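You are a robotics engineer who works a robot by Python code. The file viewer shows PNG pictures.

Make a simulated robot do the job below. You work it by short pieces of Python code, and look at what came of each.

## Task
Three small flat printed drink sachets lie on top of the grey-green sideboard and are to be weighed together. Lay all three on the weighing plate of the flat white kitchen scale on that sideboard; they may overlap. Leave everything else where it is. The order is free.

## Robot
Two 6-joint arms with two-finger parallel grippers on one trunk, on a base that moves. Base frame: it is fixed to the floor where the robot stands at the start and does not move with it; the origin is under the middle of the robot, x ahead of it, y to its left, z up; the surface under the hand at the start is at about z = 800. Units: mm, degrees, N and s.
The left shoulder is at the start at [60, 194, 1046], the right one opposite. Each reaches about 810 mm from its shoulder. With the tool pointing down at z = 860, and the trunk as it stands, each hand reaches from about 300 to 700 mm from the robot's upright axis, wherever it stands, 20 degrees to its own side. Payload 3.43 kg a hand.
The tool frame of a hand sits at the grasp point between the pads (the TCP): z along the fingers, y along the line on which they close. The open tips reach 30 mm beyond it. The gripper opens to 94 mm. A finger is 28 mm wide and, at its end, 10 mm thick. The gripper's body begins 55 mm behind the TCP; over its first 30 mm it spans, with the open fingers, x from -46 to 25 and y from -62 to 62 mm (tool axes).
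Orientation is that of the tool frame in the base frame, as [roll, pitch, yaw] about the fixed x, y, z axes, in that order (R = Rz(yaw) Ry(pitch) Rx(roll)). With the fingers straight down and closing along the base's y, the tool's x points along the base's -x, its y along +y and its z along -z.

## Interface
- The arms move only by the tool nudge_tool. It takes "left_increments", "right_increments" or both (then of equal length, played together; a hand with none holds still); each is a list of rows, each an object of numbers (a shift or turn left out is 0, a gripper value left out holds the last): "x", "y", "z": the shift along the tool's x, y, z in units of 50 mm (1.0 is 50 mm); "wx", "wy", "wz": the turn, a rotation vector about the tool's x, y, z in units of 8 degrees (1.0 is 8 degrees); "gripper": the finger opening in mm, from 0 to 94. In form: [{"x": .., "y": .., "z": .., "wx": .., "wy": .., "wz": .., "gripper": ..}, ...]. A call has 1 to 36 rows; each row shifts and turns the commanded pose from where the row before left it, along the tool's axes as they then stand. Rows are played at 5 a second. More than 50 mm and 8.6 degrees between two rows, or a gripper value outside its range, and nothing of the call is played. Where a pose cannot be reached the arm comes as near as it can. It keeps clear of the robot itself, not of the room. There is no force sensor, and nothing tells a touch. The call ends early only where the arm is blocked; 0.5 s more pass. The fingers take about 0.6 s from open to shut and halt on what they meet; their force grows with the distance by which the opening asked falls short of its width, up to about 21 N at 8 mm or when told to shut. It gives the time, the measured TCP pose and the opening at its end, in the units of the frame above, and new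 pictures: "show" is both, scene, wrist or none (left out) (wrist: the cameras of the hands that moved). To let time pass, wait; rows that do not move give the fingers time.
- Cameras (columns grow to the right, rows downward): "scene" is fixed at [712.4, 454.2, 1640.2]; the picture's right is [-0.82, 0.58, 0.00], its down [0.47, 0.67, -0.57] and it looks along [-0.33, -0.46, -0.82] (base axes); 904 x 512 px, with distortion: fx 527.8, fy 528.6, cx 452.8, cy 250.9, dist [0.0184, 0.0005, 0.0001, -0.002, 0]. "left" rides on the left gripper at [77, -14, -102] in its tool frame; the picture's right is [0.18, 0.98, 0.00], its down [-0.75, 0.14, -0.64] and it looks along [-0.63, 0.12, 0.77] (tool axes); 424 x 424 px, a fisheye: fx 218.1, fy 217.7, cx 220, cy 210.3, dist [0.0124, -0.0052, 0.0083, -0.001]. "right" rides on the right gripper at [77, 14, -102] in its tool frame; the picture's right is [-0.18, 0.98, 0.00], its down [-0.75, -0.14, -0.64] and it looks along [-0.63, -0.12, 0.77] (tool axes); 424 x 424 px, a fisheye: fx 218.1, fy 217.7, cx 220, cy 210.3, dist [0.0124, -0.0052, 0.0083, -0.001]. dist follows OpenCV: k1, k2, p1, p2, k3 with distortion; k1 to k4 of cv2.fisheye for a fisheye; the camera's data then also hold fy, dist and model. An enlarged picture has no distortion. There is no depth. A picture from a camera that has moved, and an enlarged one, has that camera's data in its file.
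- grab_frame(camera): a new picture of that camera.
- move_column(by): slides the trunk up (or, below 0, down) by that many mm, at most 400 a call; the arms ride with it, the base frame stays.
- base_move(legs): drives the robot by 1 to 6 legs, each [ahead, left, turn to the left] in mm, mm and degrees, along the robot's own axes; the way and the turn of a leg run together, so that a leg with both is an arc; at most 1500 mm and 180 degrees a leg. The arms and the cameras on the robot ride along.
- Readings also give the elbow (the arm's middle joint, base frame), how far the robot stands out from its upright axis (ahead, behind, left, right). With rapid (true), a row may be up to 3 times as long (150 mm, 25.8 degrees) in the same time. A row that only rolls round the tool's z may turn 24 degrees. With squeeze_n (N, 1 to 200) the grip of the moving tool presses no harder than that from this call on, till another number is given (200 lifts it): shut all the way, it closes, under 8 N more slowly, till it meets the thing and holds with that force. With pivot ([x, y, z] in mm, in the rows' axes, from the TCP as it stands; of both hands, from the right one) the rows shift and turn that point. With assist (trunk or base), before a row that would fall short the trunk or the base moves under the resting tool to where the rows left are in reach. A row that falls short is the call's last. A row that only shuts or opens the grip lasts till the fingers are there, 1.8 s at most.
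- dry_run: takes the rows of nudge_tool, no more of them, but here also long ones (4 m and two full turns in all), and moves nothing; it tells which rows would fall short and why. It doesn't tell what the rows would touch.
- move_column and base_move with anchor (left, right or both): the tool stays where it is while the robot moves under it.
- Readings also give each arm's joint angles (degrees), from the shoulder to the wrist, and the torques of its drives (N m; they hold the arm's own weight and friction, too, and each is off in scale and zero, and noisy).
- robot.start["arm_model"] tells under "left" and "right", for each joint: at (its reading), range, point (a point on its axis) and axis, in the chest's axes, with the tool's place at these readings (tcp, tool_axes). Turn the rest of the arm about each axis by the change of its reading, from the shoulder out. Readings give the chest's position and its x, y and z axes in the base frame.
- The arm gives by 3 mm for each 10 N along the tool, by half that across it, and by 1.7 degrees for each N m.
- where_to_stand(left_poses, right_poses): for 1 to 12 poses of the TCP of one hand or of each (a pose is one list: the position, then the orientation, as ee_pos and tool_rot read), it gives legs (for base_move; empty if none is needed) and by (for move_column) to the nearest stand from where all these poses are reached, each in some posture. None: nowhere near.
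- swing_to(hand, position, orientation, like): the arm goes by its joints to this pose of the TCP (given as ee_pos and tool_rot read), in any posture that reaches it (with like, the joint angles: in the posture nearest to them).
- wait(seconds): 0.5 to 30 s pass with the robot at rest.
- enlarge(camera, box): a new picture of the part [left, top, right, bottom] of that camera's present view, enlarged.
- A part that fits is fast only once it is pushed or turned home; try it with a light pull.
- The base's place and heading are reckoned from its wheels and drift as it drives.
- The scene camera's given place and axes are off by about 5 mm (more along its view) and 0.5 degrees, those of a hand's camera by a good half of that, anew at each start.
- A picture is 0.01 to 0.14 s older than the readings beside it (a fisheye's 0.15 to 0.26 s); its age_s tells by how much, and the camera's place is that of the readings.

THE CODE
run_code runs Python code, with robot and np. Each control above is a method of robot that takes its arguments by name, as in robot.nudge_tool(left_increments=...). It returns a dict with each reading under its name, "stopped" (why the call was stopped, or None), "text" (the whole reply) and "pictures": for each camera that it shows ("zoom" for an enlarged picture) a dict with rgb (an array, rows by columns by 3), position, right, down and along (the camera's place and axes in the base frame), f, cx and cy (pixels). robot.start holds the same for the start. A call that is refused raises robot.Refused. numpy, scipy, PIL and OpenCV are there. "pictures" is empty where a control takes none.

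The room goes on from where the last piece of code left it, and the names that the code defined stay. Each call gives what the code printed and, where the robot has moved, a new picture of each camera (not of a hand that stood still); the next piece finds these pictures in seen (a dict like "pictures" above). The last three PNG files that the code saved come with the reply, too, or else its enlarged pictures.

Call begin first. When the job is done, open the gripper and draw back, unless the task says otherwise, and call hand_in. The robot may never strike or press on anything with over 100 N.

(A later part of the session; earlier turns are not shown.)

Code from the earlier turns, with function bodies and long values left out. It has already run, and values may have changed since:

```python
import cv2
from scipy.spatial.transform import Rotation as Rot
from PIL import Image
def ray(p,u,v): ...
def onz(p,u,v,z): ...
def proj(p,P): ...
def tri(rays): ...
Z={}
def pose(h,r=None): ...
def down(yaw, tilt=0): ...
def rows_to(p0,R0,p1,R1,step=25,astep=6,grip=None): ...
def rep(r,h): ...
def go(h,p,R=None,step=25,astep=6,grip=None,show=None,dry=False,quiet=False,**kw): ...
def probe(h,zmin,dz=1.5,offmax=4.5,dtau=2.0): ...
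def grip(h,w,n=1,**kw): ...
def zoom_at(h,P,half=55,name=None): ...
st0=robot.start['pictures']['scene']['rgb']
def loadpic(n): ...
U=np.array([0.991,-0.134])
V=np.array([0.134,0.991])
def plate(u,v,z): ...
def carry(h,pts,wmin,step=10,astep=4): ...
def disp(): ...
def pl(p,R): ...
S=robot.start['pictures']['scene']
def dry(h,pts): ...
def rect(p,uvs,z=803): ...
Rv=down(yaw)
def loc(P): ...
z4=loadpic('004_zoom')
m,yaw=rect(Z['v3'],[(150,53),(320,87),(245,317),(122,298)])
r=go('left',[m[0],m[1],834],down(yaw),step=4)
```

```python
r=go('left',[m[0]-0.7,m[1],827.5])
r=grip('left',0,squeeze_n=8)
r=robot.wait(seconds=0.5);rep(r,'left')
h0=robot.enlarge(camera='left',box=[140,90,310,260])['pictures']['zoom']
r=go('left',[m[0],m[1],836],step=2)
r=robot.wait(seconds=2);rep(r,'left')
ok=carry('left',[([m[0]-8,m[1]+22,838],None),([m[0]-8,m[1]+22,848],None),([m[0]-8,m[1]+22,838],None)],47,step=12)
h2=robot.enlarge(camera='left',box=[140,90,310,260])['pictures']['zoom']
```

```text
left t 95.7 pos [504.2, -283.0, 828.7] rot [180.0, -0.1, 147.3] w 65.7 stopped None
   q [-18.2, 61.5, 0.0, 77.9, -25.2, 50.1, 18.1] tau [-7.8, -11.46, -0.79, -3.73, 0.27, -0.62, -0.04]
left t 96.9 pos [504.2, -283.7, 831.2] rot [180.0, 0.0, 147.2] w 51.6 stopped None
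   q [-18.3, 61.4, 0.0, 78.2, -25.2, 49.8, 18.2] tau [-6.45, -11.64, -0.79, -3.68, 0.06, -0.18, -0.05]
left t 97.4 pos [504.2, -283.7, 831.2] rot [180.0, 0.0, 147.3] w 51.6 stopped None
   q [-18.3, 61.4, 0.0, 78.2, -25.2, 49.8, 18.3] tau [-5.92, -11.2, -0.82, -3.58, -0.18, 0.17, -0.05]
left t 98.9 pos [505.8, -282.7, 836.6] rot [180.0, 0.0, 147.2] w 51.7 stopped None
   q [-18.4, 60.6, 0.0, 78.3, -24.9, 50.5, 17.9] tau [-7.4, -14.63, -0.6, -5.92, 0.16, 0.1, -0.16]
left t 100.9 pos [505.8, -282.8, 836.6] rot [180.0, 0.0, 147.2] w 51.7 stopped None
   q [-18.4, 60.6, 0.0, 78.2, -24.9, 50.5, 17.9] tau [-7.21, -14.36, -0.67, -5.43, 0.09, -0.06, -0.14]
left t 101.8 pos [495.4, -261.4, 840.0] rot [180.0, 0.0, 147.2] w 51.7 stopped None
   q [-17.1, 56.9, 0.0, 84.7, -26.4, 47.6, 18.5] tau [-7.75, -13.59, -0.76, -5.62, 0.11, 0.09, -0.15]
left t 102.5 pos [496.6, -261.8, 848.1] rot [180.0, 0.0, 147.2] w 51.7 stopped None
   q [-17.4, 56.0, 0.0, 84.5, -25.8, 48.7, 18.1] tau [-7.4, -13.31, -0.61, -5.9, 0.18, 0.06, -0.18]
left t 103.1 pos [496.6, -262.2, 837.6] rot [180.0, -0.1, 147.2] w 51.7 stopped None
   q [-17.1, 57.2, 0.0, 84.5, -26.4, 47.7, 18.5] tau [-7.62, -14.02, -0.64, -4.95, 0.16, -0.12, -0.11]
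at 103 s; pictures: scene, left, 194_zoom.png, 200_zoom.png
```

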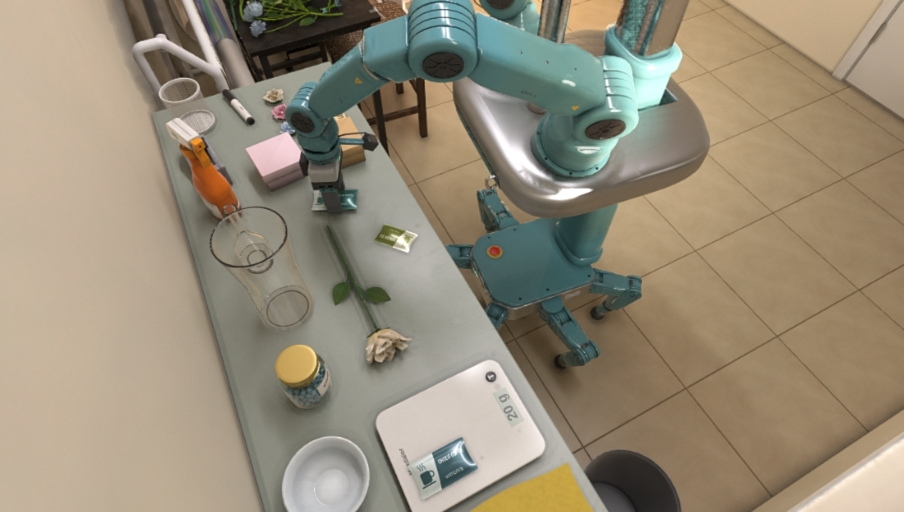

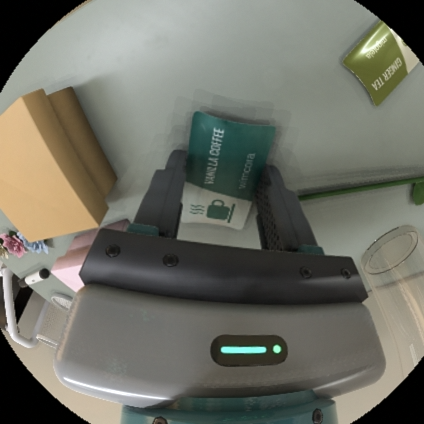

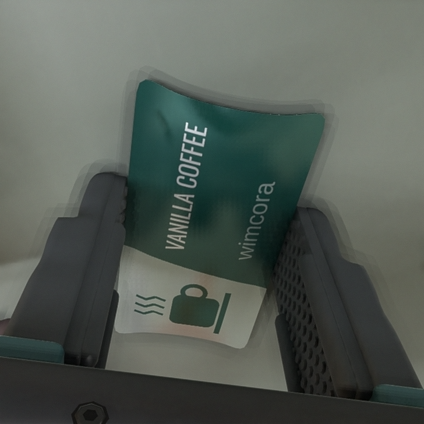

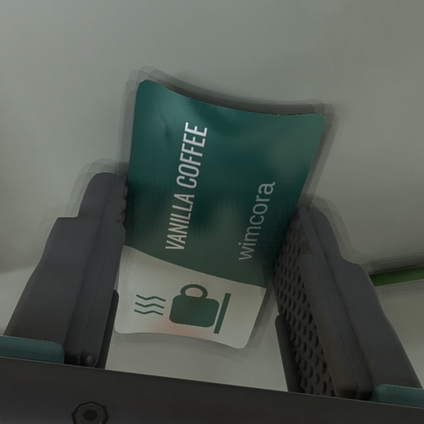

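```python
path=[([480,-235,852],down(-45)),([455,-150,856],down(-80)),([458,20,856],down(-85)),([466,115,866],down(-85)),([480,170,866],down(-80)),([545,215,868],down(-60)),(plate(560,303,868),down(-7.7))]
t=dry('left',path);print(t)
if 'every row' in t:
    ok=carry('left',path,47,step=8)
    r=robot.wait(seconds=0.5);rep(r,'left')
    Z['p2']=robot.enlarge(camera='left',box=[90,10,360,280])['pictures']['zoom']
```

```text
every row is in reach
left t 104.6 pos [480.4, -235.2, 850.8] rot [-179.8, -0.3, 134.8] w 51.7 stopped None
   q [-16.1, 51.2, 0.0, 93.1, -27.6, 45.2, 7.0] tau [-7.35, -13.58, -0.54, -5.14, 0.01, 0.0, -0.05]
left t 107.5 pos [455.3, -150.9, 855.4] rot [-179.8, 0.2, 100.0] w 51.7 stopped None
   q [-8.1, 40.2, 0.0, 109.9, -33.3, 37.9, -29.2] tau [-5.86, -11.62, -0.41, -4.34, -0.01, 0.11, -0.11]
left t 112.3 pos [458.0, 21.0, 856.0] rot [-179.9, -0.2, 94.7] w 51.7 stopped None
   q [15.1, 28.7, 0.0, 116.7, -35.9, 34.7, -55.9] tau [-5.99, -10.63, -0.67, -4.42, -0.01, 0.08, -0.06]
left t 115.2 pos [468.0, 115.5, 864.6] rot [-179.9, -0.1, 94.7] w 51.7 stopped None
   q [28.0, 25.9, 0.0, 110.4, -29.8, 37.9, -75.8] tau [-4.81, -11.59, -0.39, -4.84, 0.08, 0.07, -0.11]
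left t 117.2 pos [481.2, 170.7, 865.5] rot [-179.8, 0.1, 99.9] w 51.7 stopped None
   q [34.6, 27.7, 0.0, 102.1, -25.1, 41.5, -82.4] tau [-4.79, -12.66, -0.49, -4.76, 0.05, -0.16, -0.07]
left t 119.6 pos [546.9, 214.0, 865.8] rot [-179.6, -0.1, 119.7] w 51.7 stopped None
   q [36.4, 38.3, 0.0, 78.2, -20.2, 53.4, -71.3] tau [-5.36, -14.7, -0.69, -5.74, 0.01, -0.12, -0.15]
left t 122.8 pos [596.9, 224.6, 865.0] rot [-179.8, -0.3, 172.0] w 51.7 stopped None
   q [35.4, 48.5, 0.0, 57.4, -18.1, 63.7, -22.2] tau [-6.71, -15.75, -0.65, -6.21, 0.06, -0.13, -0.1]
left t 123.3 pos [596.9, 224.6, 865.3] rot [-179.9, -0.2, 171.9] w 51.7 stopped None
   q [35.4, 48.5, 0.0, 57.4, -18.2, 63.6, -22.2] tau [-6.24, -16.01, -0.55, -6.82, 0.07, 0.03, -0.16]
at 123 s; pictures: scene, left, 211_zoom.png
```

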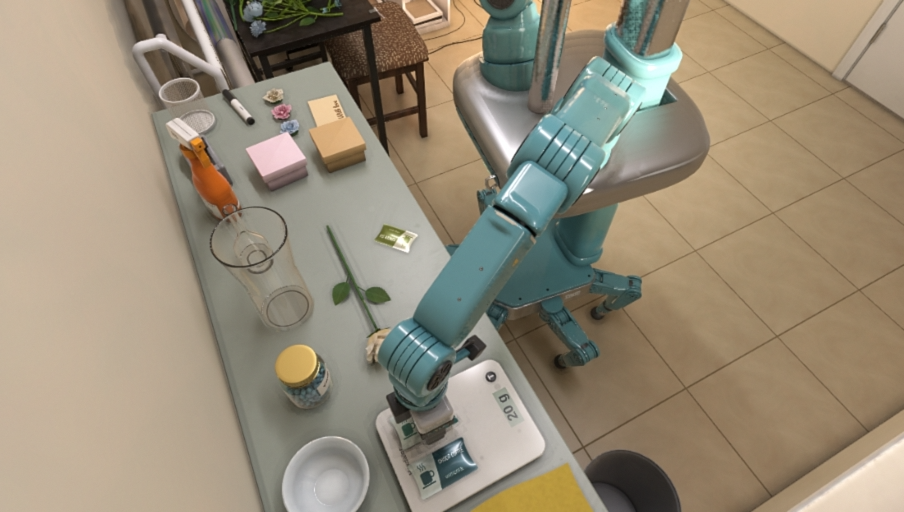

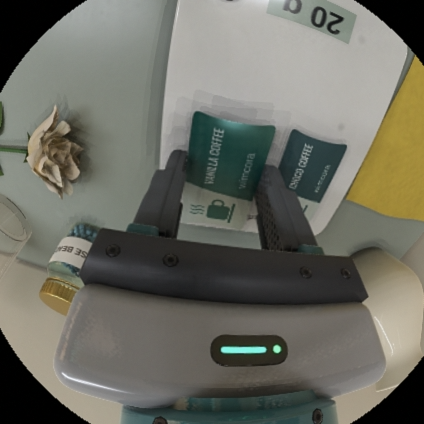

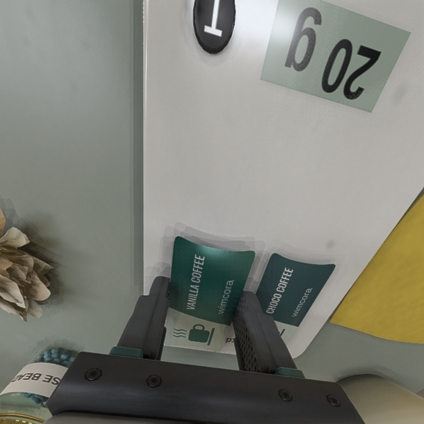

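```python
def uvp(p,u,v,z): 
    P=onz(p,u,v,z); return (round(float(P[:2]@U),1),round(float(P[:2]@V),1))
print('right edge',uvp(Z['p2'],144,10,818),uvp(Z['p2'],143,280,818))
print('left edge',uvp(Z['p2'],423,192,818),uvp(Z['p2'],331,320,818))
print('far edge',uvp(Z['p2'],170,346,818),uvp(Z['p2'],235,355,818))
print('display',uvp(Z['p2'],261,78,818),uvp(Z['p2'],372,113,818))
print('choco',uvp(Z['p2'],273,252,821),uvp(Z['p2'],337,265,821),uvp(Z['p2'],256,292,821))
print('held',uvp(Z['p2'],176,235,838),uvp(Z['p2'],256,252,838))
print('tcp',np.array(r['left_ee_pos'][:2])@U,np.array(r['left_ee_pos'][:2])@V)
```

```text
right edge (439.6, 255.2) (562.0, 254.0)
left edge (472.7, 424.9) (571.4, 426.3)
far edge (631.3, 281.2) (632.2, 351.5)
display (448.1, 310.0) (448.9, 370.1)
choco (522.2, 347.0) (522.7, 398.0) (554.7, 346.2)
held (518.8, 278.3) (519.9, 329.5)
tcp 561.4314999999999 302.5632
at 123 s; pictures: none, as the robot has not moved
```

```python
r=go('left',plate(566,302,856),step=3)
ims=[]
for z in (851.5,850,848.5):
    r=go('left',plate(566,302,z),step=2)
    robot.wait(seconds=0.5)
    ims.append(cv2.resize(disp(),None,fx=0.5,fy=0.5))
    if r['left_ee_pos'][2]<847.6: break
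Image.fromarray(np.vstack([np.hstack(ims)])).save('cmp.png')
```

```text
left t 124.7 pos [603.3, 222.0, 853.7] rot [-179.9, -0.2, 171.9] w 51.7 stopped None
   q [35.3, 50.9, 0.0, 55.1, -18.2, 63.5, -22.1] tau [-6.69, -15.62, -0.61, -6.05, 0.0, -0.13, -0.1]
left t 125.5 pos [604.7, 222.5, 848.9] rot [-179.9, -0.2, 171.9] w 51.7 stopped None
   q [35.5, 51.2, 0.0, 55.2, -18.2, 63.0, -22.1] tau [-6.45, -15.57, -0.61, -6.99, 0.06, -0.09, -0.15]
left t 126.5 pos [602.4, 222.4, 848.2] rot [-179.9, -0.2, 171.9] w 51.7 stopped None
   q [35.5, 51.3, 0.0, 55.2, -18.2, 62.9, -22.1] tau [-6.42, -15.67, -0.79, -6.33, 0.05, -0.13, -0.09]
left t 127.5 pos [603.6, 222.1, 848.1] rot [-180.0, -0.2, 171.8] w 51.7 stopped None
   q [35.5, 51.4, 0.0, 55.3, -18.3, 62.7, -22.0] tau [-6.01, -14.98, -0.65, -5.76, 0.01, -0.01, -0.04]
at 128 s; pictures: scene, left, cmp.png
```

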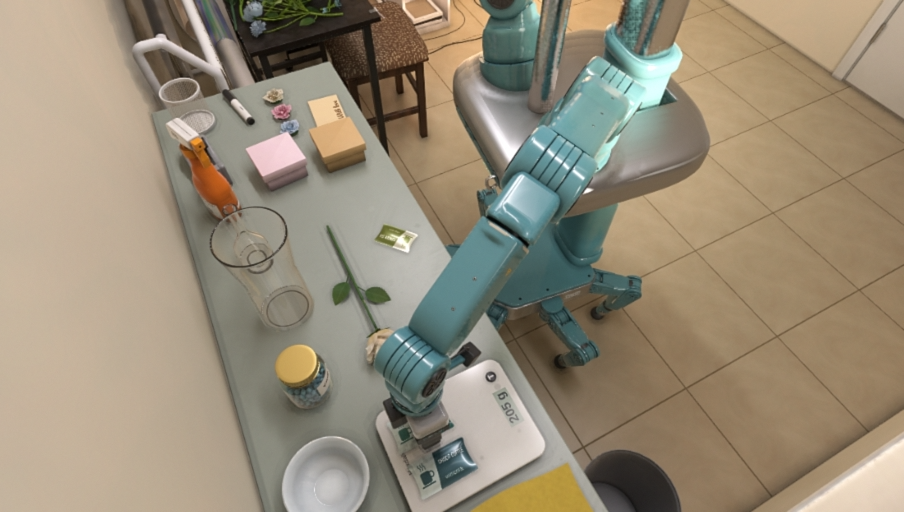

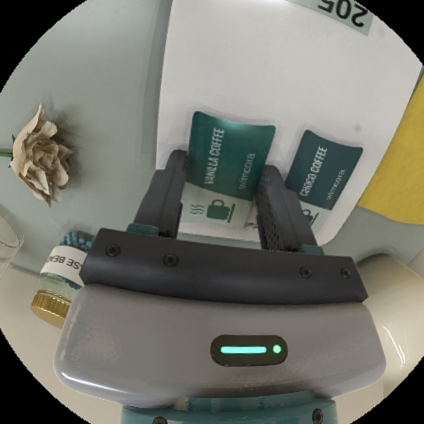

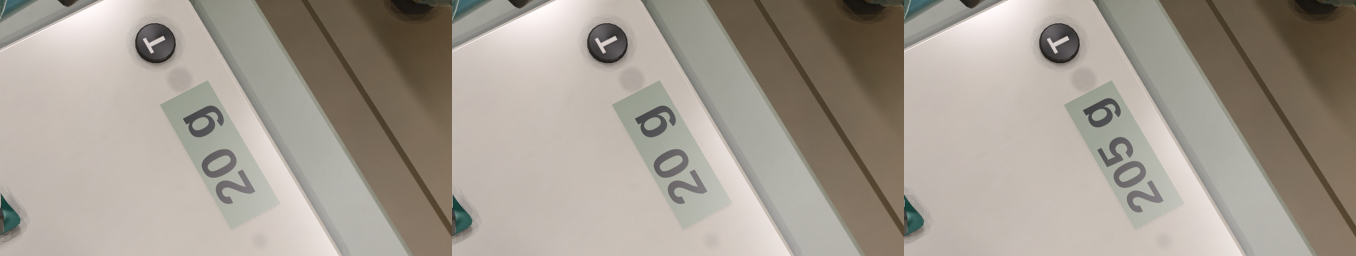

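```python
r=grip('left',59)
r=go('left',plate(566,302,864),step=4)
r=go('left',plate(540,302,930),step=15)
r=go('left',[470,100,935],down(-45),step=25)
r=go('left',[445,-113,890],down(-57),step=25,grip=80)
r=robot.wait(seconds=0.5)
Z['sc']=robot.enlarge(camera='scene',box=[330,345,600,512])['pictures']['zoom']
zoom_at('left',[445,-113,803],55,'g1');
```

```text
left t 129.0 pos [603.3, 221.7, 848.0] rot [180.0, 0.0, 172.1] w 58.5 stopped None
   q [35.5, 51.3, 0.0, 55.7, -18.4, 62.4, -21.6] tau [-5.68, -14.94, -0.6, -5.19, -0.09, -0.25, -0.14]
left t 130.2 pos [603.6, 223.5, 863.8] rot [180.0, 0.0, 172.1] w 58.8 stopped None
   q [35.1, 49.7, 0.0, 55.6, -18.2, 64.0, -21.8] tau [-6.61, -15.59, -0.92, -6.62, 0.08, 0.03, -0.09]
left t 131.6 pos [578.1, 225.5, 930.5] rot [180.0, 0.0, 172.1] w 58.8 stopped None
   q [34.3, 39.2, 0.0, 62.8, -17.9, 67.4, -22.2] tau [-5.39, -14.36, -0.69, -6.98, 0.18, 0.07, -0.16]
left t 133.4 pos [471.8, 99.9, 934.7] rot [179.8, 0.1, 134.8] w 58.8 stopped None
   q [22.7, 18.1, 0.0, 108.5, -25.3, 48.0, -36.9] tau [-4.72, -9.89, -0.52, -5.65, 0.11, 0.03, -0.15]
left t 135.7 pos [445.6, -112.1, 888.4] rot [-179.6, 0.0, 122.9] w 79.5 stopped None
   q [-5.6, 31.8, 0.0, 114.7, -31.8, 40.1, -11.1] tau [-5.03, -10.8, -0.9, -4.41, 0.14, -0.11, -0.1]
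at 136 s; pictures: scene, left, 230_zoom.png, 232_zoom.png
```

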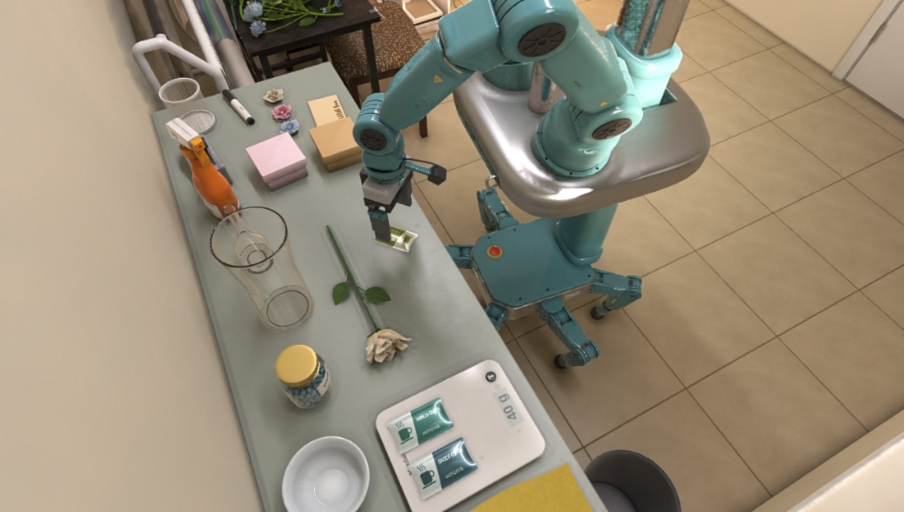

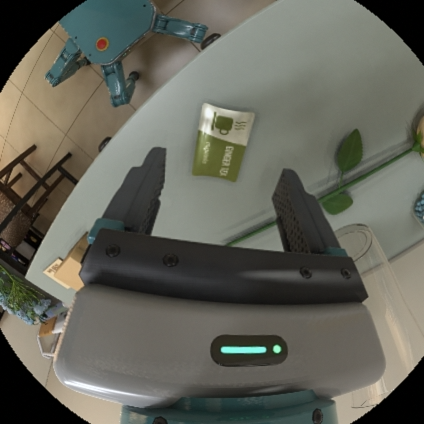

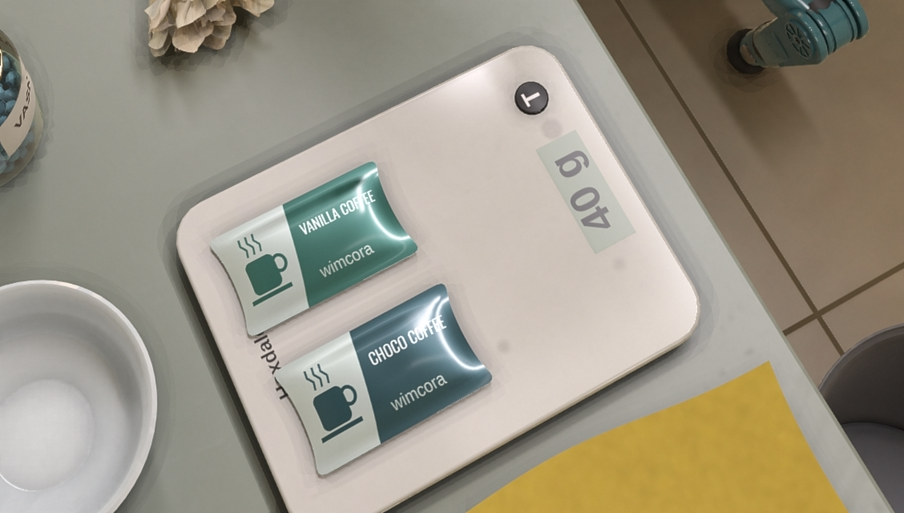

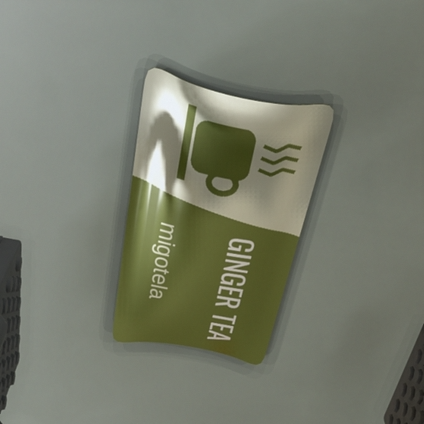

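```python
m,yaw=rect(Z['g1'],[(149,65),(335,106),(263,365),(112,340)])
r=go('left',[m[0],m[1],850],down(yaw),step=10,grip=64)
r=robot.wait(seconds=0.5)
Z['g2']=robot.enlarge(camera='left',box=[140,90,310,260])['pictures']['zoom']
r=go('left',[m[0],m[1],839],step=4)
robot.wait(seconds=0.5)
Z['g3']=robot.enlarge(camera='left',box=[140,90,310,260])['pictures']['zoom']
```

```text
[[ 405.8  -93.3  803. ]
 [ 443.8  -69.4  803. ]
 [ 484.  -131.7  803. ]
 [ 445.4 -156.4  803. ]] 
centre [ 444.8 -112.7  803. ] L 74.3 W 45.3 yaw(L) -57.5 yaw(W)-90 -57.6
left t 137.6 pos [445.1, -112.4, 849.2] rot [-179.7, -0.1, 122.2] w 63.5 stopped None
   q [-3.6, 37.0, 0.0, 115.3, -36.6, 34.8, -7.8] tau [-6.01, -10.9, -0.36, -3.7, -0.01, -0.17, -0.06]
left t 139.1 pos [445.8, -113.0, 839.6] rot [-179.7, -0.1, 122.2] w 63.5 stopped None
   q [-2.9, 38.6, 0.0, 115.3, -38.2, 33.4, -6.7] tau [-5.87, -10.93, -0.41, -3.73, -0.02, -0.14, -0.12]
at 140 s; pictures: scene, left, 236_zoom.png, 239_zoom.png
```

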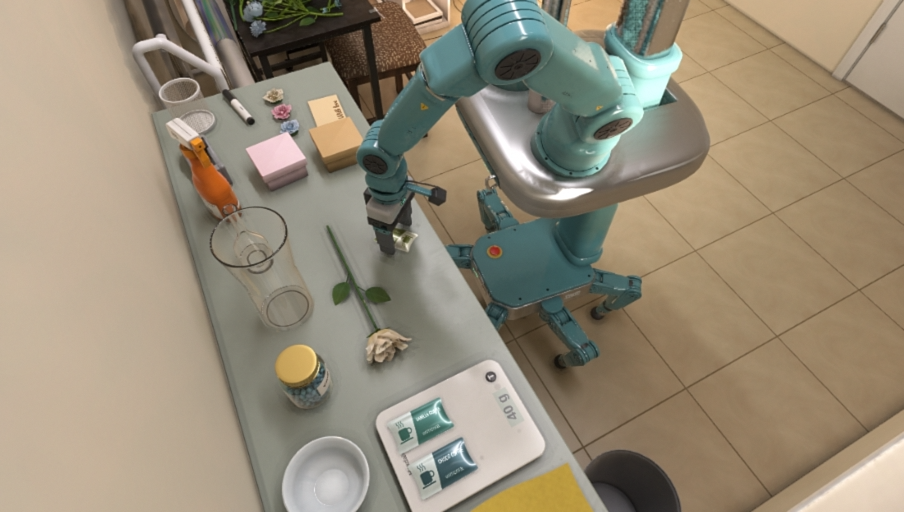

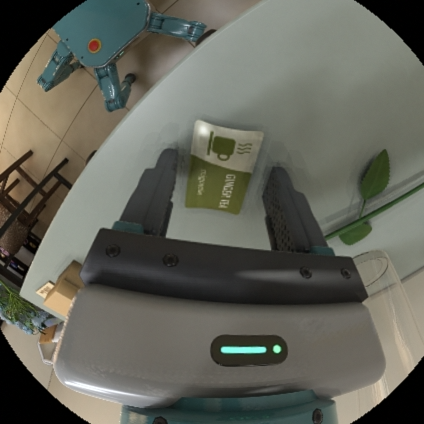

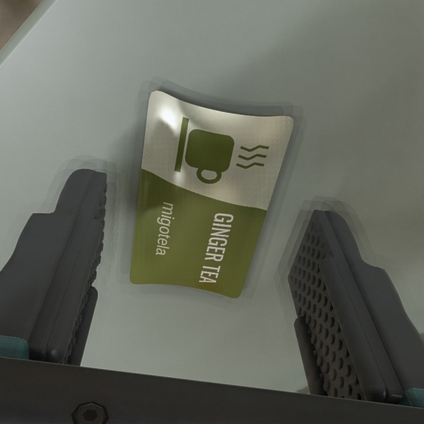

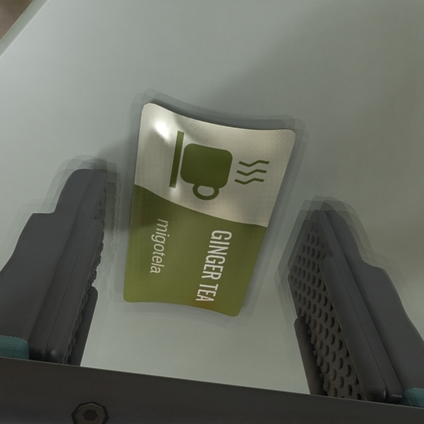

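```python
m,yaw=rect(Z['g3'],[(144,100),(297,130),(238,317),(122,300)])
Rg=down(yaw)*Rot.from_euler('x',-0.2,degrees=True)
r=go('left',[m[0],m[1],834],Rg,step=3)
log=probe('left',824,dz=1.2,offmax=3.2,dtau=1.7)
Z['g4']=robot.enlarge(camera='left',box=[140,90,310,260])['pictures']['zoom']
```

```text
[[ 407.1  -93.8  803. ]
 [ 445.5  -69.7  803. ]
 [ 485.6 -132.6  803. ]
 [ 446.6 -157.   803. ]] 
centre [ 446.2 -113.3  803. ] L 74.6 W 45.7 yaw(L) -57.7 yaw(W)-90 -57.9
left t 140.4 pos [447.5, -112.1, 833.2] rot [-179.7, 0.0, 122.2] w 63.5 stopped None
   q [-2.6, 39.5, 0.0, 114.8, -38.8, 32.9, -6.3] tau [-5.54, -11.22, -0.62, -3.56, -0.01, -0.14, -0.07]
832.8 [ 448.5 -113.6  831.5] off -1.3 [-179.9, 0.0, 122.1] [-5.52, -11.12, -0.9, -3.99, -0.06, -0.19, -0.08]
831.6 [ 446.9 -111.5  830.1] off -1.5 [-179.9, 0.0, 122.1] [-5.64, -11.21, -0.76, -3.82, -0.02, -0.12, -0.08]
830.4 [ 447.2 -111.7  829.6] off -0.8 [-179.8, 0.0, 122.2] [-6.33, -10.44, -0.64, -4.54, -0.03, -0.4, -0.14]
829.2 [ 447.2 -112.7  831.5] off 2.3 [-179.9, 0.0, 122.3] [-5.79, -10.01, -0.77, -4.31, 0.06, -0.8, -0.19]
828.0 [ 447.3 -112.7  831.5] off 3.5 [-179.9, 0.1, 122.3] [-5.13, -8.7, -0.33, -4.12, -0.03, -1.02, -0.16]
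at 143 s; pictures: scene, left, 247_zoom.png
```

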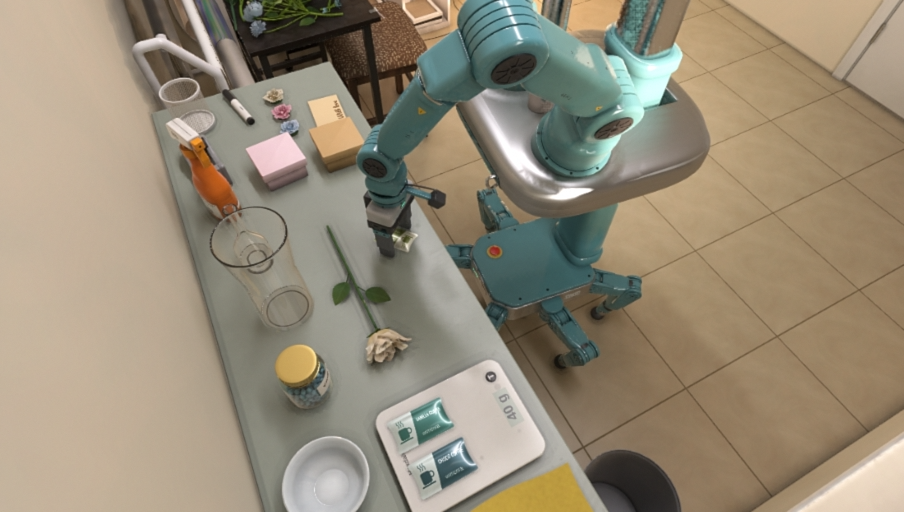

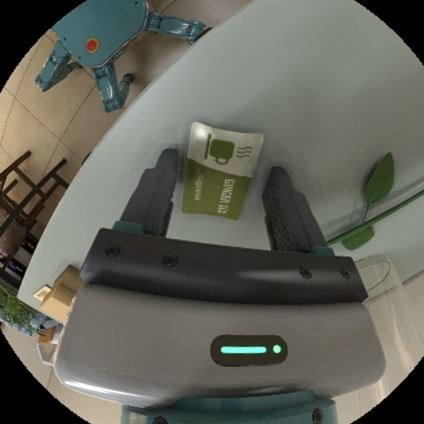

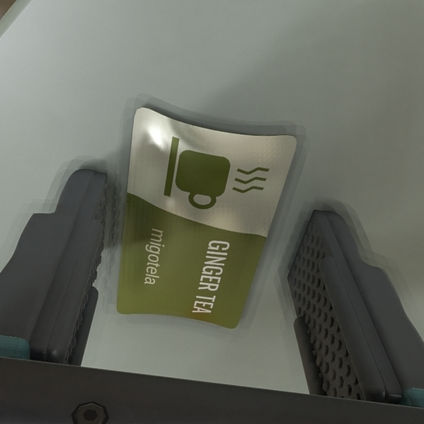

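```python
r=go('left',[m[0],m[1],829.2])
r=grip('left',0,squeeze_n=8)
r=robot.wait(seconds=0.5);rep(r,'left')
h0=robot.enlarge(camera='left',box=[140,90,310,260])['pictures']['zoom']
r=go('left',[m[0],m[1],837],step=2)
r=robot.wait(seconds=2);rep(r,'left')
ok=carry('left',[([m[0]+3,m[1]+24,838],None),([m[0]+3,m[1]+24,848],None),([m[0]+3,m[1]+24,838],None)],41,step=12)
h2=robot.enlarge(camera='left',box=[140,90,310,260])['pictures']['zoom']
```

```text
left t 142.9 pos [447.3, -112.7, 831.5] rot [-179.9, 0.1, 122.3] w 63.2 stopped None
   q [-2.5, 39.9, 0.0, 115.0, -39.7, 32.4, -5.4] tau [-5.19, -10.02, -0.65, -3.54, -0.07, -0.61, -0.18]
left t 144.4 pos [447.2, -113.1, 831.5] rot [-179.9, 0.1, 122.2] w 45.5 stopped None
   q [-2.5, 39.9, 0.0, 114.9, -39.7, 32.4, -5.4] tau [-5.47, -9.14, -0.85, -3.02, 0.04, -0.14, -0.12]
left t 144.9 pos [447.2, -113.2, 831.5] rot [-179.9, 0.1, 122.2] w 45.5 stopped None
   q [-2.5, 39.9, 0.0, 114.9, -39.7, 32.4, -5.4] tau [-5.27, -9.24, -0.64, -2.97, 0.23, -0.2, -0.23]
left t 146.0 pos [446.6, -111.7, 836.6] rot [-179.9, 0.1, 122.2] w 45.5 stopped None
   q [-2.7, 39.0, 0.0, 115.0, -38.7, 33.1, -6.3] tau [-6.22, -10.96, -0.59, -3.82, -0.01, -0.05, -0.11]
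left t 148.0 pos [446.8, -111.8, 836.2] rot [-179.9, 0.1, 122.2] w 45.5 stopped None
   q [-2.7, 39.0, 0.0, 115.0, -38.8, 33.1, -6.3] tau [-6.01, -10.93, -0.89, -3.8, 0.06, -0.05, -0.14]
left t 149.1 pos [452.0, -86.5, 836.3] rot [180.0, 0.1, 122.2] w 45.5 stopped None
   q [0.6, 37.3, 0.0, 115.9, -39.1, 32.8, -9.4] tau [-6.35, -11.01, -0.66, -4.21, -0.02, 0.12, -0.08]
left t 149.7 pos [449.7, -89.9, 846.7] rot [180.0, 0.0, 122.2] w 45.5 stopped None
   q [0.0, 35.8, 0.0, 116.0, -37.7, 34.0, -10.4] tau [-6.14, -10.51, -0.68, -4.46, 0.07, 0.08, -0.1]
left t 150.3 pos [450.3, -88.0, 835.6] rot [-179.9, 0.0, 122.2] w 45.5 stopped None
   q [0.5, 37.3, 0.0, 116.1, -39.3, 32.7, -9.1] tau [-5.75, -10.9, -0.38, -3.48, -0.02, -0.15, -0.06]
at 150 s; pictures: scene, left, 252_zoom.png, 258_zoom.png
```

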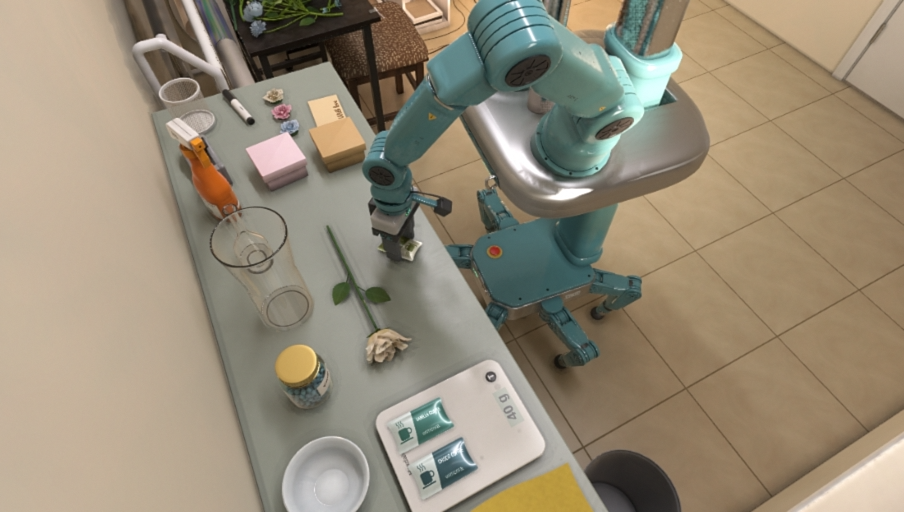

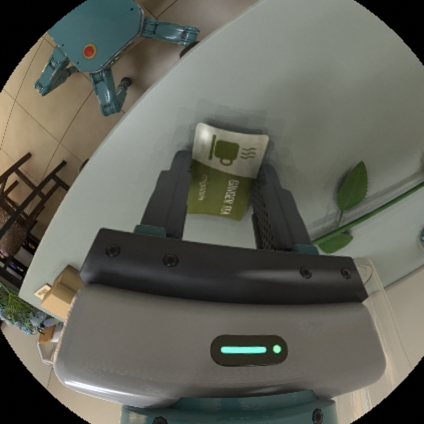

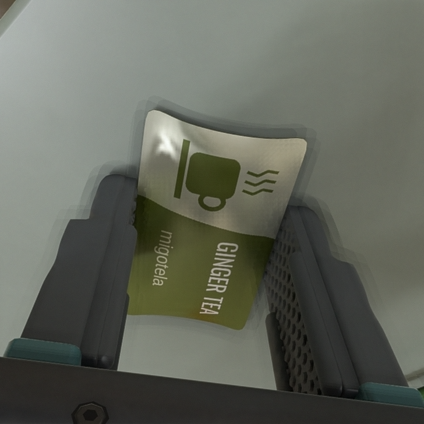

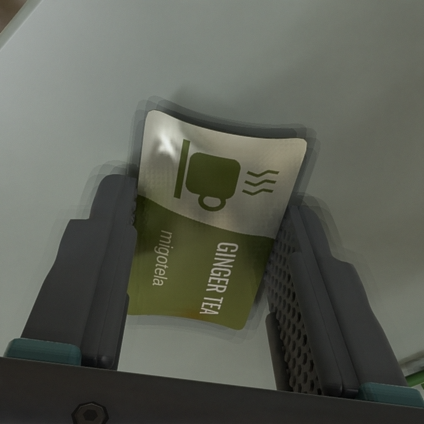

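```python
path=[([452,-50,850],down(-72)),([458,30,852],down(-85)),([466,115,866],down(-90)),([495,175,868],down(-97.7)),(plate(483,338,868),down(-97.7))]
t=dry('left',path);print(t)
if 'every row' in t:
    ok=carry('left',path,41,step=8)
    r=robot.wait(seconds=0.5);rep(r,'left')
    Z['p3']=robot.enlarge(camera='left',box=[130,50,370,260])['pictures']['zoom']
    print('tcp',np.array(r['left_ee_pos'][:2])@U,np.array(r['left_ee_pos'][:2])@V)
```

```text
every row is in reach
left t 151.9 pos [452.9, -49.2, 847.9] rot [-179.8, 0.2, 107.9] w 45.5 stopped None
   q [5.6, 33.1, 0.0, 117.3, -37.7, 33.4, -30.5] tau [-5.63, -10.97, -0.68, -3.82, -0.06, -0.02, -0.09]
left t 154.5 pos [459.5, 29.5, 850.2] rot [179.9, -0.3, 94.7] w 45.5 stopped None
   q [16.8, 29.0, 0.0, 116.6, -36.6, 33.8, -56.7] tau [-5.35, -11.24, -0.36, -4.46, -0.04, -0.02, -0.06]
left t 157.2 pos [469.0, 115.7, 864.4] rot [179.8, 0.1, 89.9] w 45.5 stopped None
   q [28.1, 25.6, 0.0, 110.6, -29.4, 37.7, -80.9] tau [-5.45, -11.66, -0.56, -5.08, 0.03, 0.09, -0.03]
left t 159.5 pos [496.4, 175.9, 867.6] rot [179.9, 0.2, 82.4] w 45.5 stopped None
   q [34.4, 29.4, 0.0, 98.1, -24.1, 43.4, -101.2] tau [-4.59, -12.98, -0.52, -5.0, -0.07, -0.17, -0.07]
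left t 162.7 pos [525.4, 271.1, 867.4] rot [179.9, 0.1, 82.4] w 45.5 stopped None
   q [43.2, 37.5, 0.0, 76.0, -17.9, 53.8, -117.3] tau [-5.7, -14.33, -0.81, -6.38, -0.02, 0.09, -0.09]
left t 163.2 pos [525.5, 270.8, 867.4] rot [179.9, 0.1, 82.4] w 45.5 stopped None
   q [43.2, 37.5, 0.0, 76.0, -17.9, 53.8, -117.2] tau [-4.94, -14.86, -0.92, -6.0, 0.04, -0.08, -0.09]
tcp 484.4833 338.7798
at 163 s; pictures: scene, left, 267_zoom.png
```

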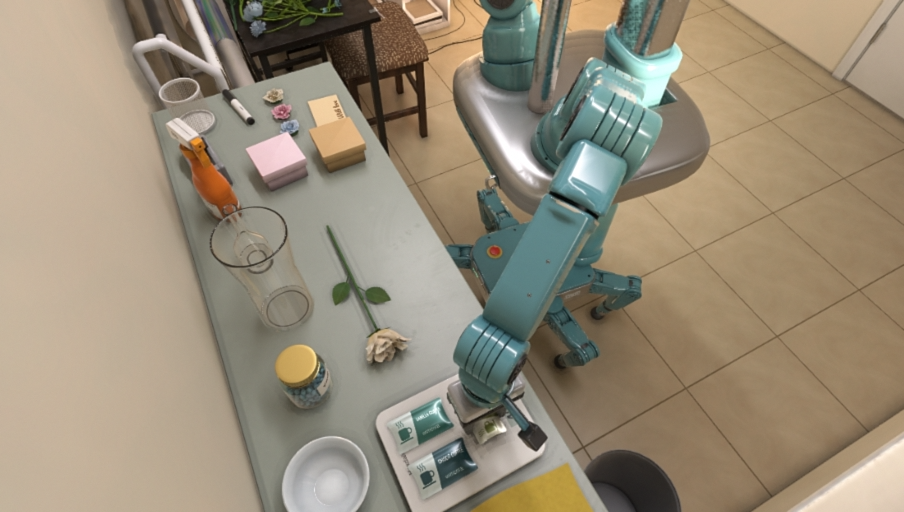

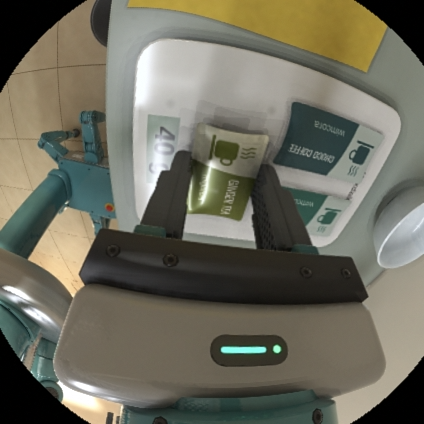

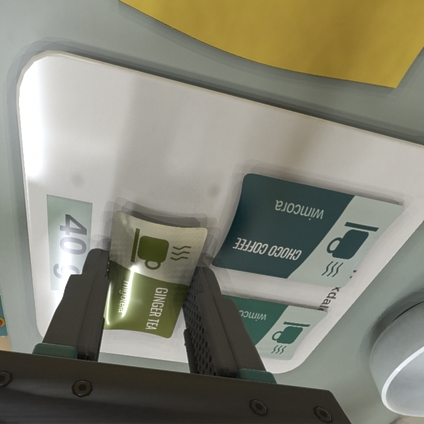

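```python
print('choco',uvp(Z['p3'],211,265,821),uvp(Z['p3'],245,173,821),'display',uvp(Z['p3'],92,203,818),'edge',uvp(Z['p3'],19,130,818))
r=go('left',plate(481.5,338,856),step=3)
ims=[]
for z in (852,850.5,849.2):
    r=go('left',plate(481.5,338,z),step=2)
    robot.wait(seconds=0.5)
    ims.append(robot.enlarge(camera='left',box=[120,90,320,240])['pictures']['zoom']['rgb'])
    print('tcp',np.array(r['left_ee_pos'][:2])@U,np.array(r['left_ee_pos'][:2])@V)
    if r['left_ee_pos'][2]<847.6: break
Image.fromarray(np.vstack([np.hstack(ims)])).save('cmp.png')
```

```text
choco (525.2, 347.4) (524.6, 397.9) display (451.1, 369.1) edge (416.3, 394.8)
left t 164.4 pos [523.6, 269.1, 856.5] rot [179.9, 0.1, 82.4] w 45.5 stopped None
   q [43.6, 38.4, 0.0, 76.6, -18.2, 52.2, -117.0] tau [-5.1, -14.76, -0.63, -5.68, -0.04, -0.22, -0.07]
left t 165.1 pos [524.2, 270.8, 851.9] rot [179.9, 0.1, 82.4] w 45.5 stopped None
   q [43.7, 38.9, 0.0, 76.7, -18.3, 51.7, -117.0] tau [-4.59, -14.64, -0.73, -5.46, 0.04, -0.19, -0.16]
tcp 483.19500000000005 338.60560000000004
left t 166.1 pos [523.2, 270.2, 849.4] rot [179.9, 0.1, 82.4] w 45.5 stopped None
   q [43.8, 39.0, 0.0, 76.7, -18.3, 51.5, -117.0] tau [-4.86, -14.53, -0.48, -6.12, 0.03, -0.16, -0.11]
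tcp 482.28440000000006 337.877
left t 167.1 pos [524.4, 269.9, 847.6] rot [179.9, 0.2, 82.4] w 45.5 stopped None
   q [43.8, 39.3, 0.0, 76.7, -18.3, 51.3, -116.9] tau [-5.0, -14.0, -0.49, -6.0, -0.1, 0.08, -0.04]
tcp 483.51379999999995 337.7405
at 168 s; pictures: scene, left, cmp.png
```

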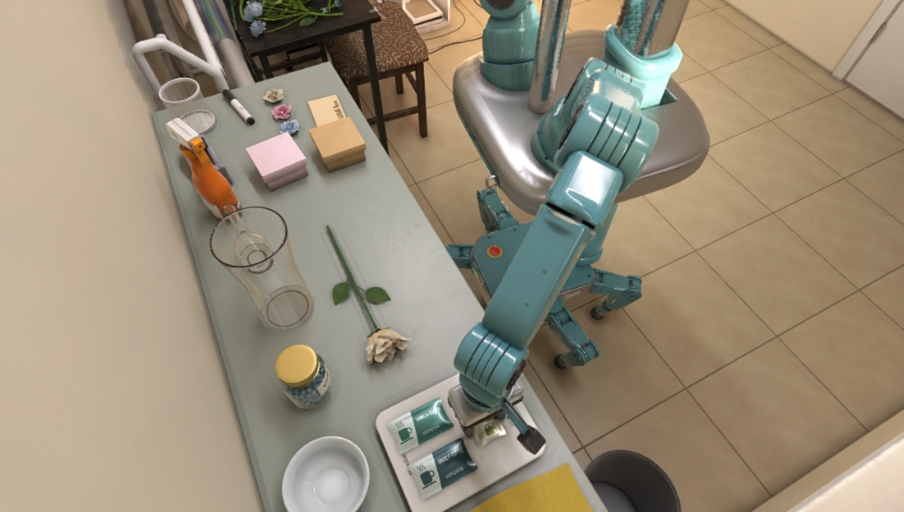

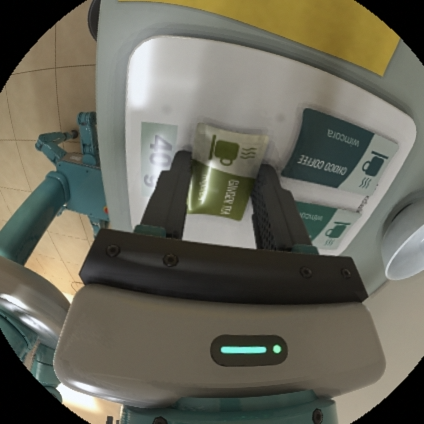

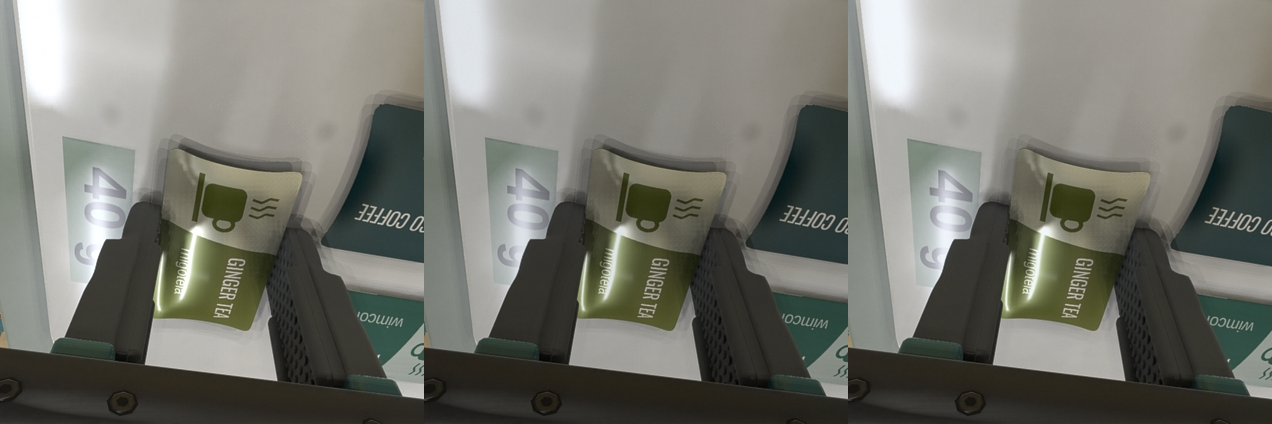

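```python
r=go('left',plate(482.5,338,848.2),step=2)
robot.wait(seconds=0.8)
robot.enlarge(camera='left',box=[120,90,320,240]);
```

```text
left t 168.0 pos [524.4, 269.9, 847.5] rot [179.9, 0.1, 82.4] w 45.5 stopped None
   q [43.8, 39.3, 0.0, 76.6, -18.4, 51.4, -116.8] tau [-6.23, -13.61, -0.61, -5.45, 0.28, -0.3, -0.08]
at 169 s; pictures: scene, 282_zoom.png
```

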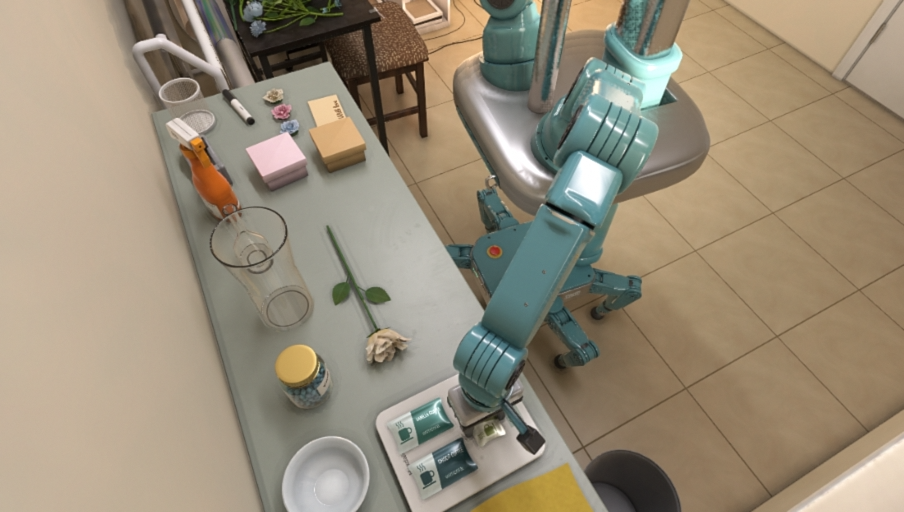

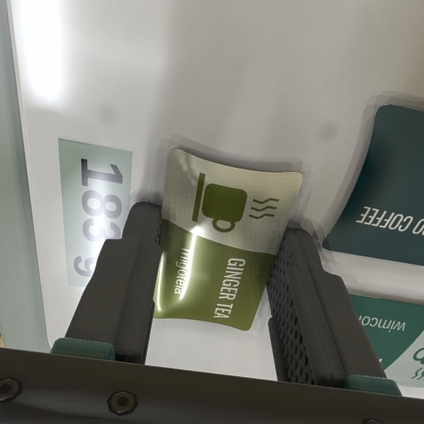

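```python
r=grip('left',53)
r=go('left',plate(481.5,338,865),step=4)
r=go('left',plate(481.5,338,950),step=15)
r=go('left',[400,60,1030],down(-30),step=25,grip=94)
r=robot.wait(seconds=3)
Z['sc']=robot.enlarge(camera='scene',box=[330,345,600,512])['pictures']['zoom']
now=robot.grab_frame(camera='scene')['pictures']['scene']['rgb']
Image.fromarray(Z['sc']['rgb']).save('final_scale.png')
d=np.abs(cv2.GaussianBlur(now,(3,3),0).astype(int)-cv2.GaussianBlur(st0,(3,3),0).astype(int)).max(2)
Image.fromarray(np.hstack([st0[:,120:620],now[:,120:620],np.dstack([np.clip(d*4,0,255).astype(np.uint8)[:,120:620]]*3)])).save('cmp.png')
```

```text
left t 169.4 pos [525.8, 269.6, 847.6] rot [-180.0, 0.1, 82.3] w 53.3 stopped None
   q [43.7, 39.4, 0.0, 76.5, -18.5, 51.4, -116.8] tau [-4.55, -13.87, -0.67, -4.85, 0.02, -0.17, -0.09]
left t 170.7 pos [524.9, 271.1, 864.5] rot [-180.0, 0.1, 82.3] w 53.6 stopped None
   q [43.3, 37.7, 0.0, 76.3, -18.1, 53.4, -117.2] tau [-5.36, -14.42, -0.61, -5.54, 0.05, 0.02, -0.12]
left t 172.3 pos [524.0, 271.8, 950.0] rot [179.9, 0.1, 82.3] w 53.6 stopped None
   q [40.7, 30.3, 0.0, 72.5, -16.7, 64.7, -118.3] tau [-5.14, -14.48, -0.4, -7.09, 0.12, 0.02, -0.16]
left t 175.2 pos [401.5, 61.9, 1029.0] rot [180.0, 0.0, 149.7] w 93.5 stopped None
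   q [12.1, -0.4, 0.0, 117.2, -22.7, 60.8, -16.9] tau [-2.44, -6.54, -0.61, -6.31, 0.11, 0.13, -0.19]
at 178 s; pictures: scene, left, final_scale.png, cmp.png
```

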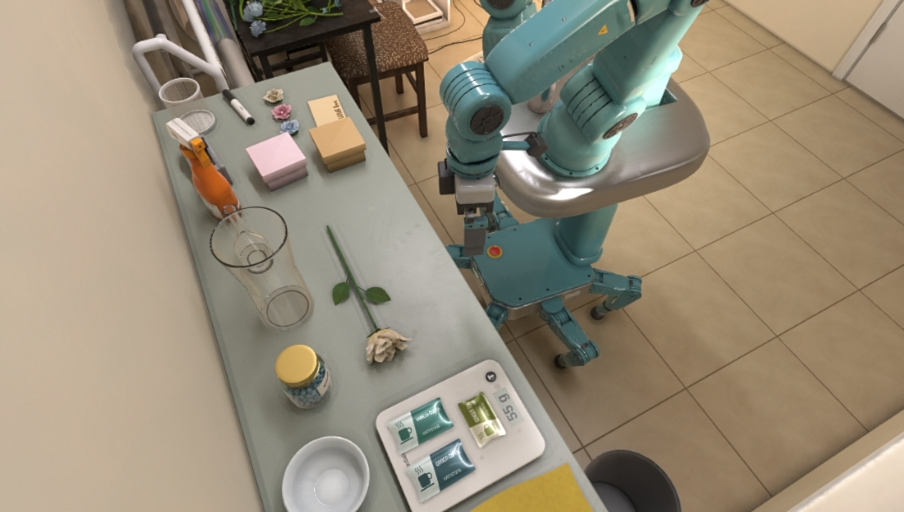

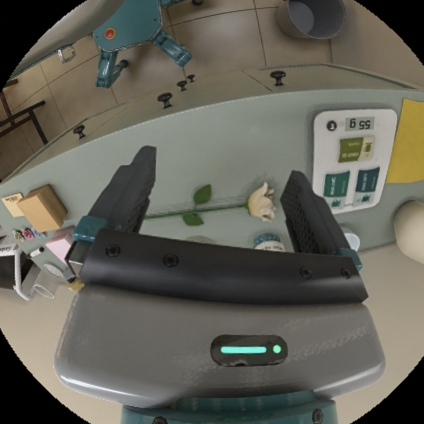

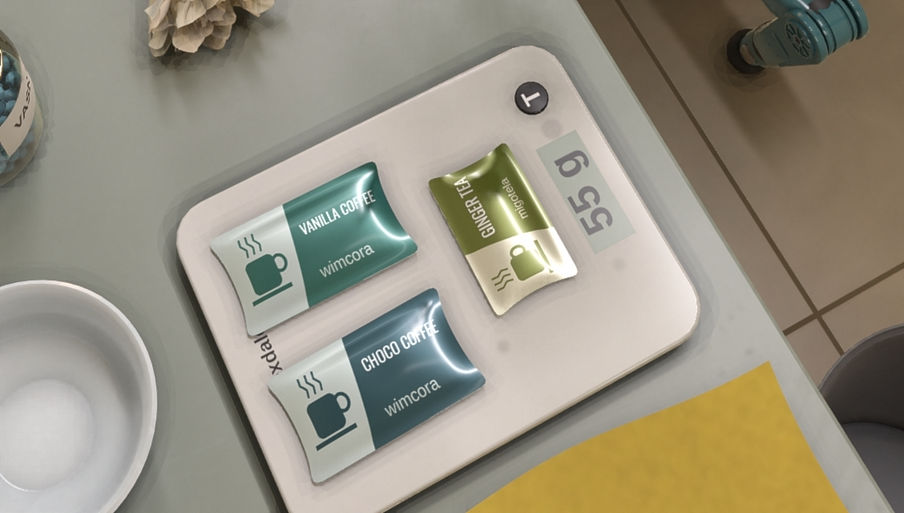

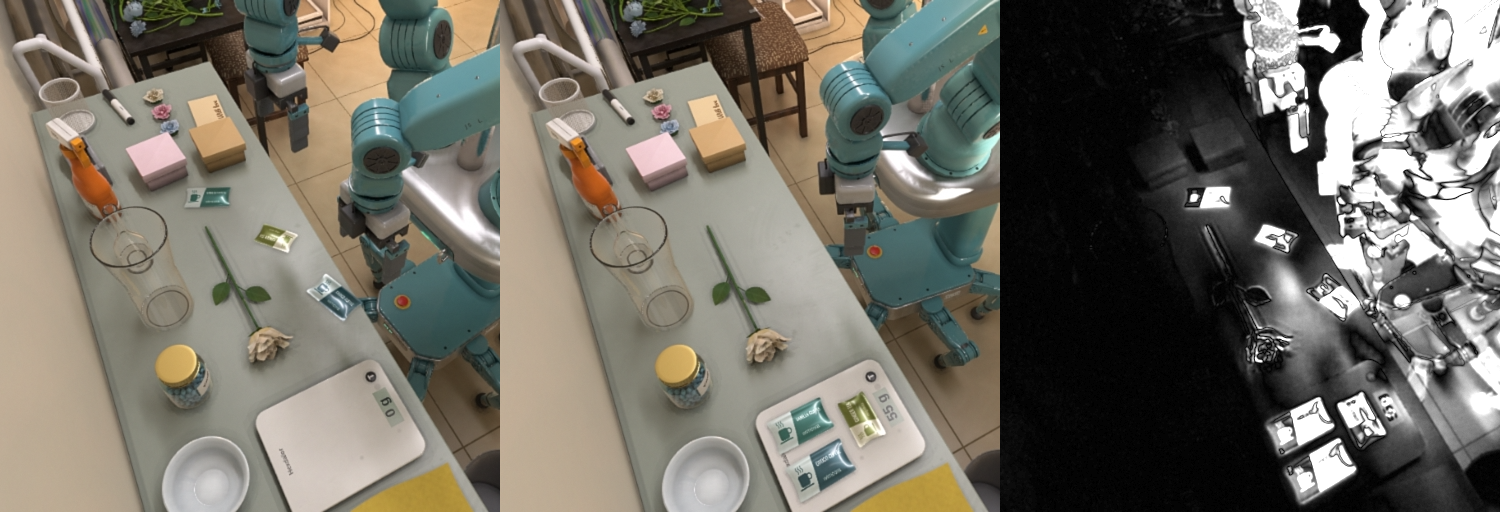

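Request:
hand_in()

```text
Handed in.
```

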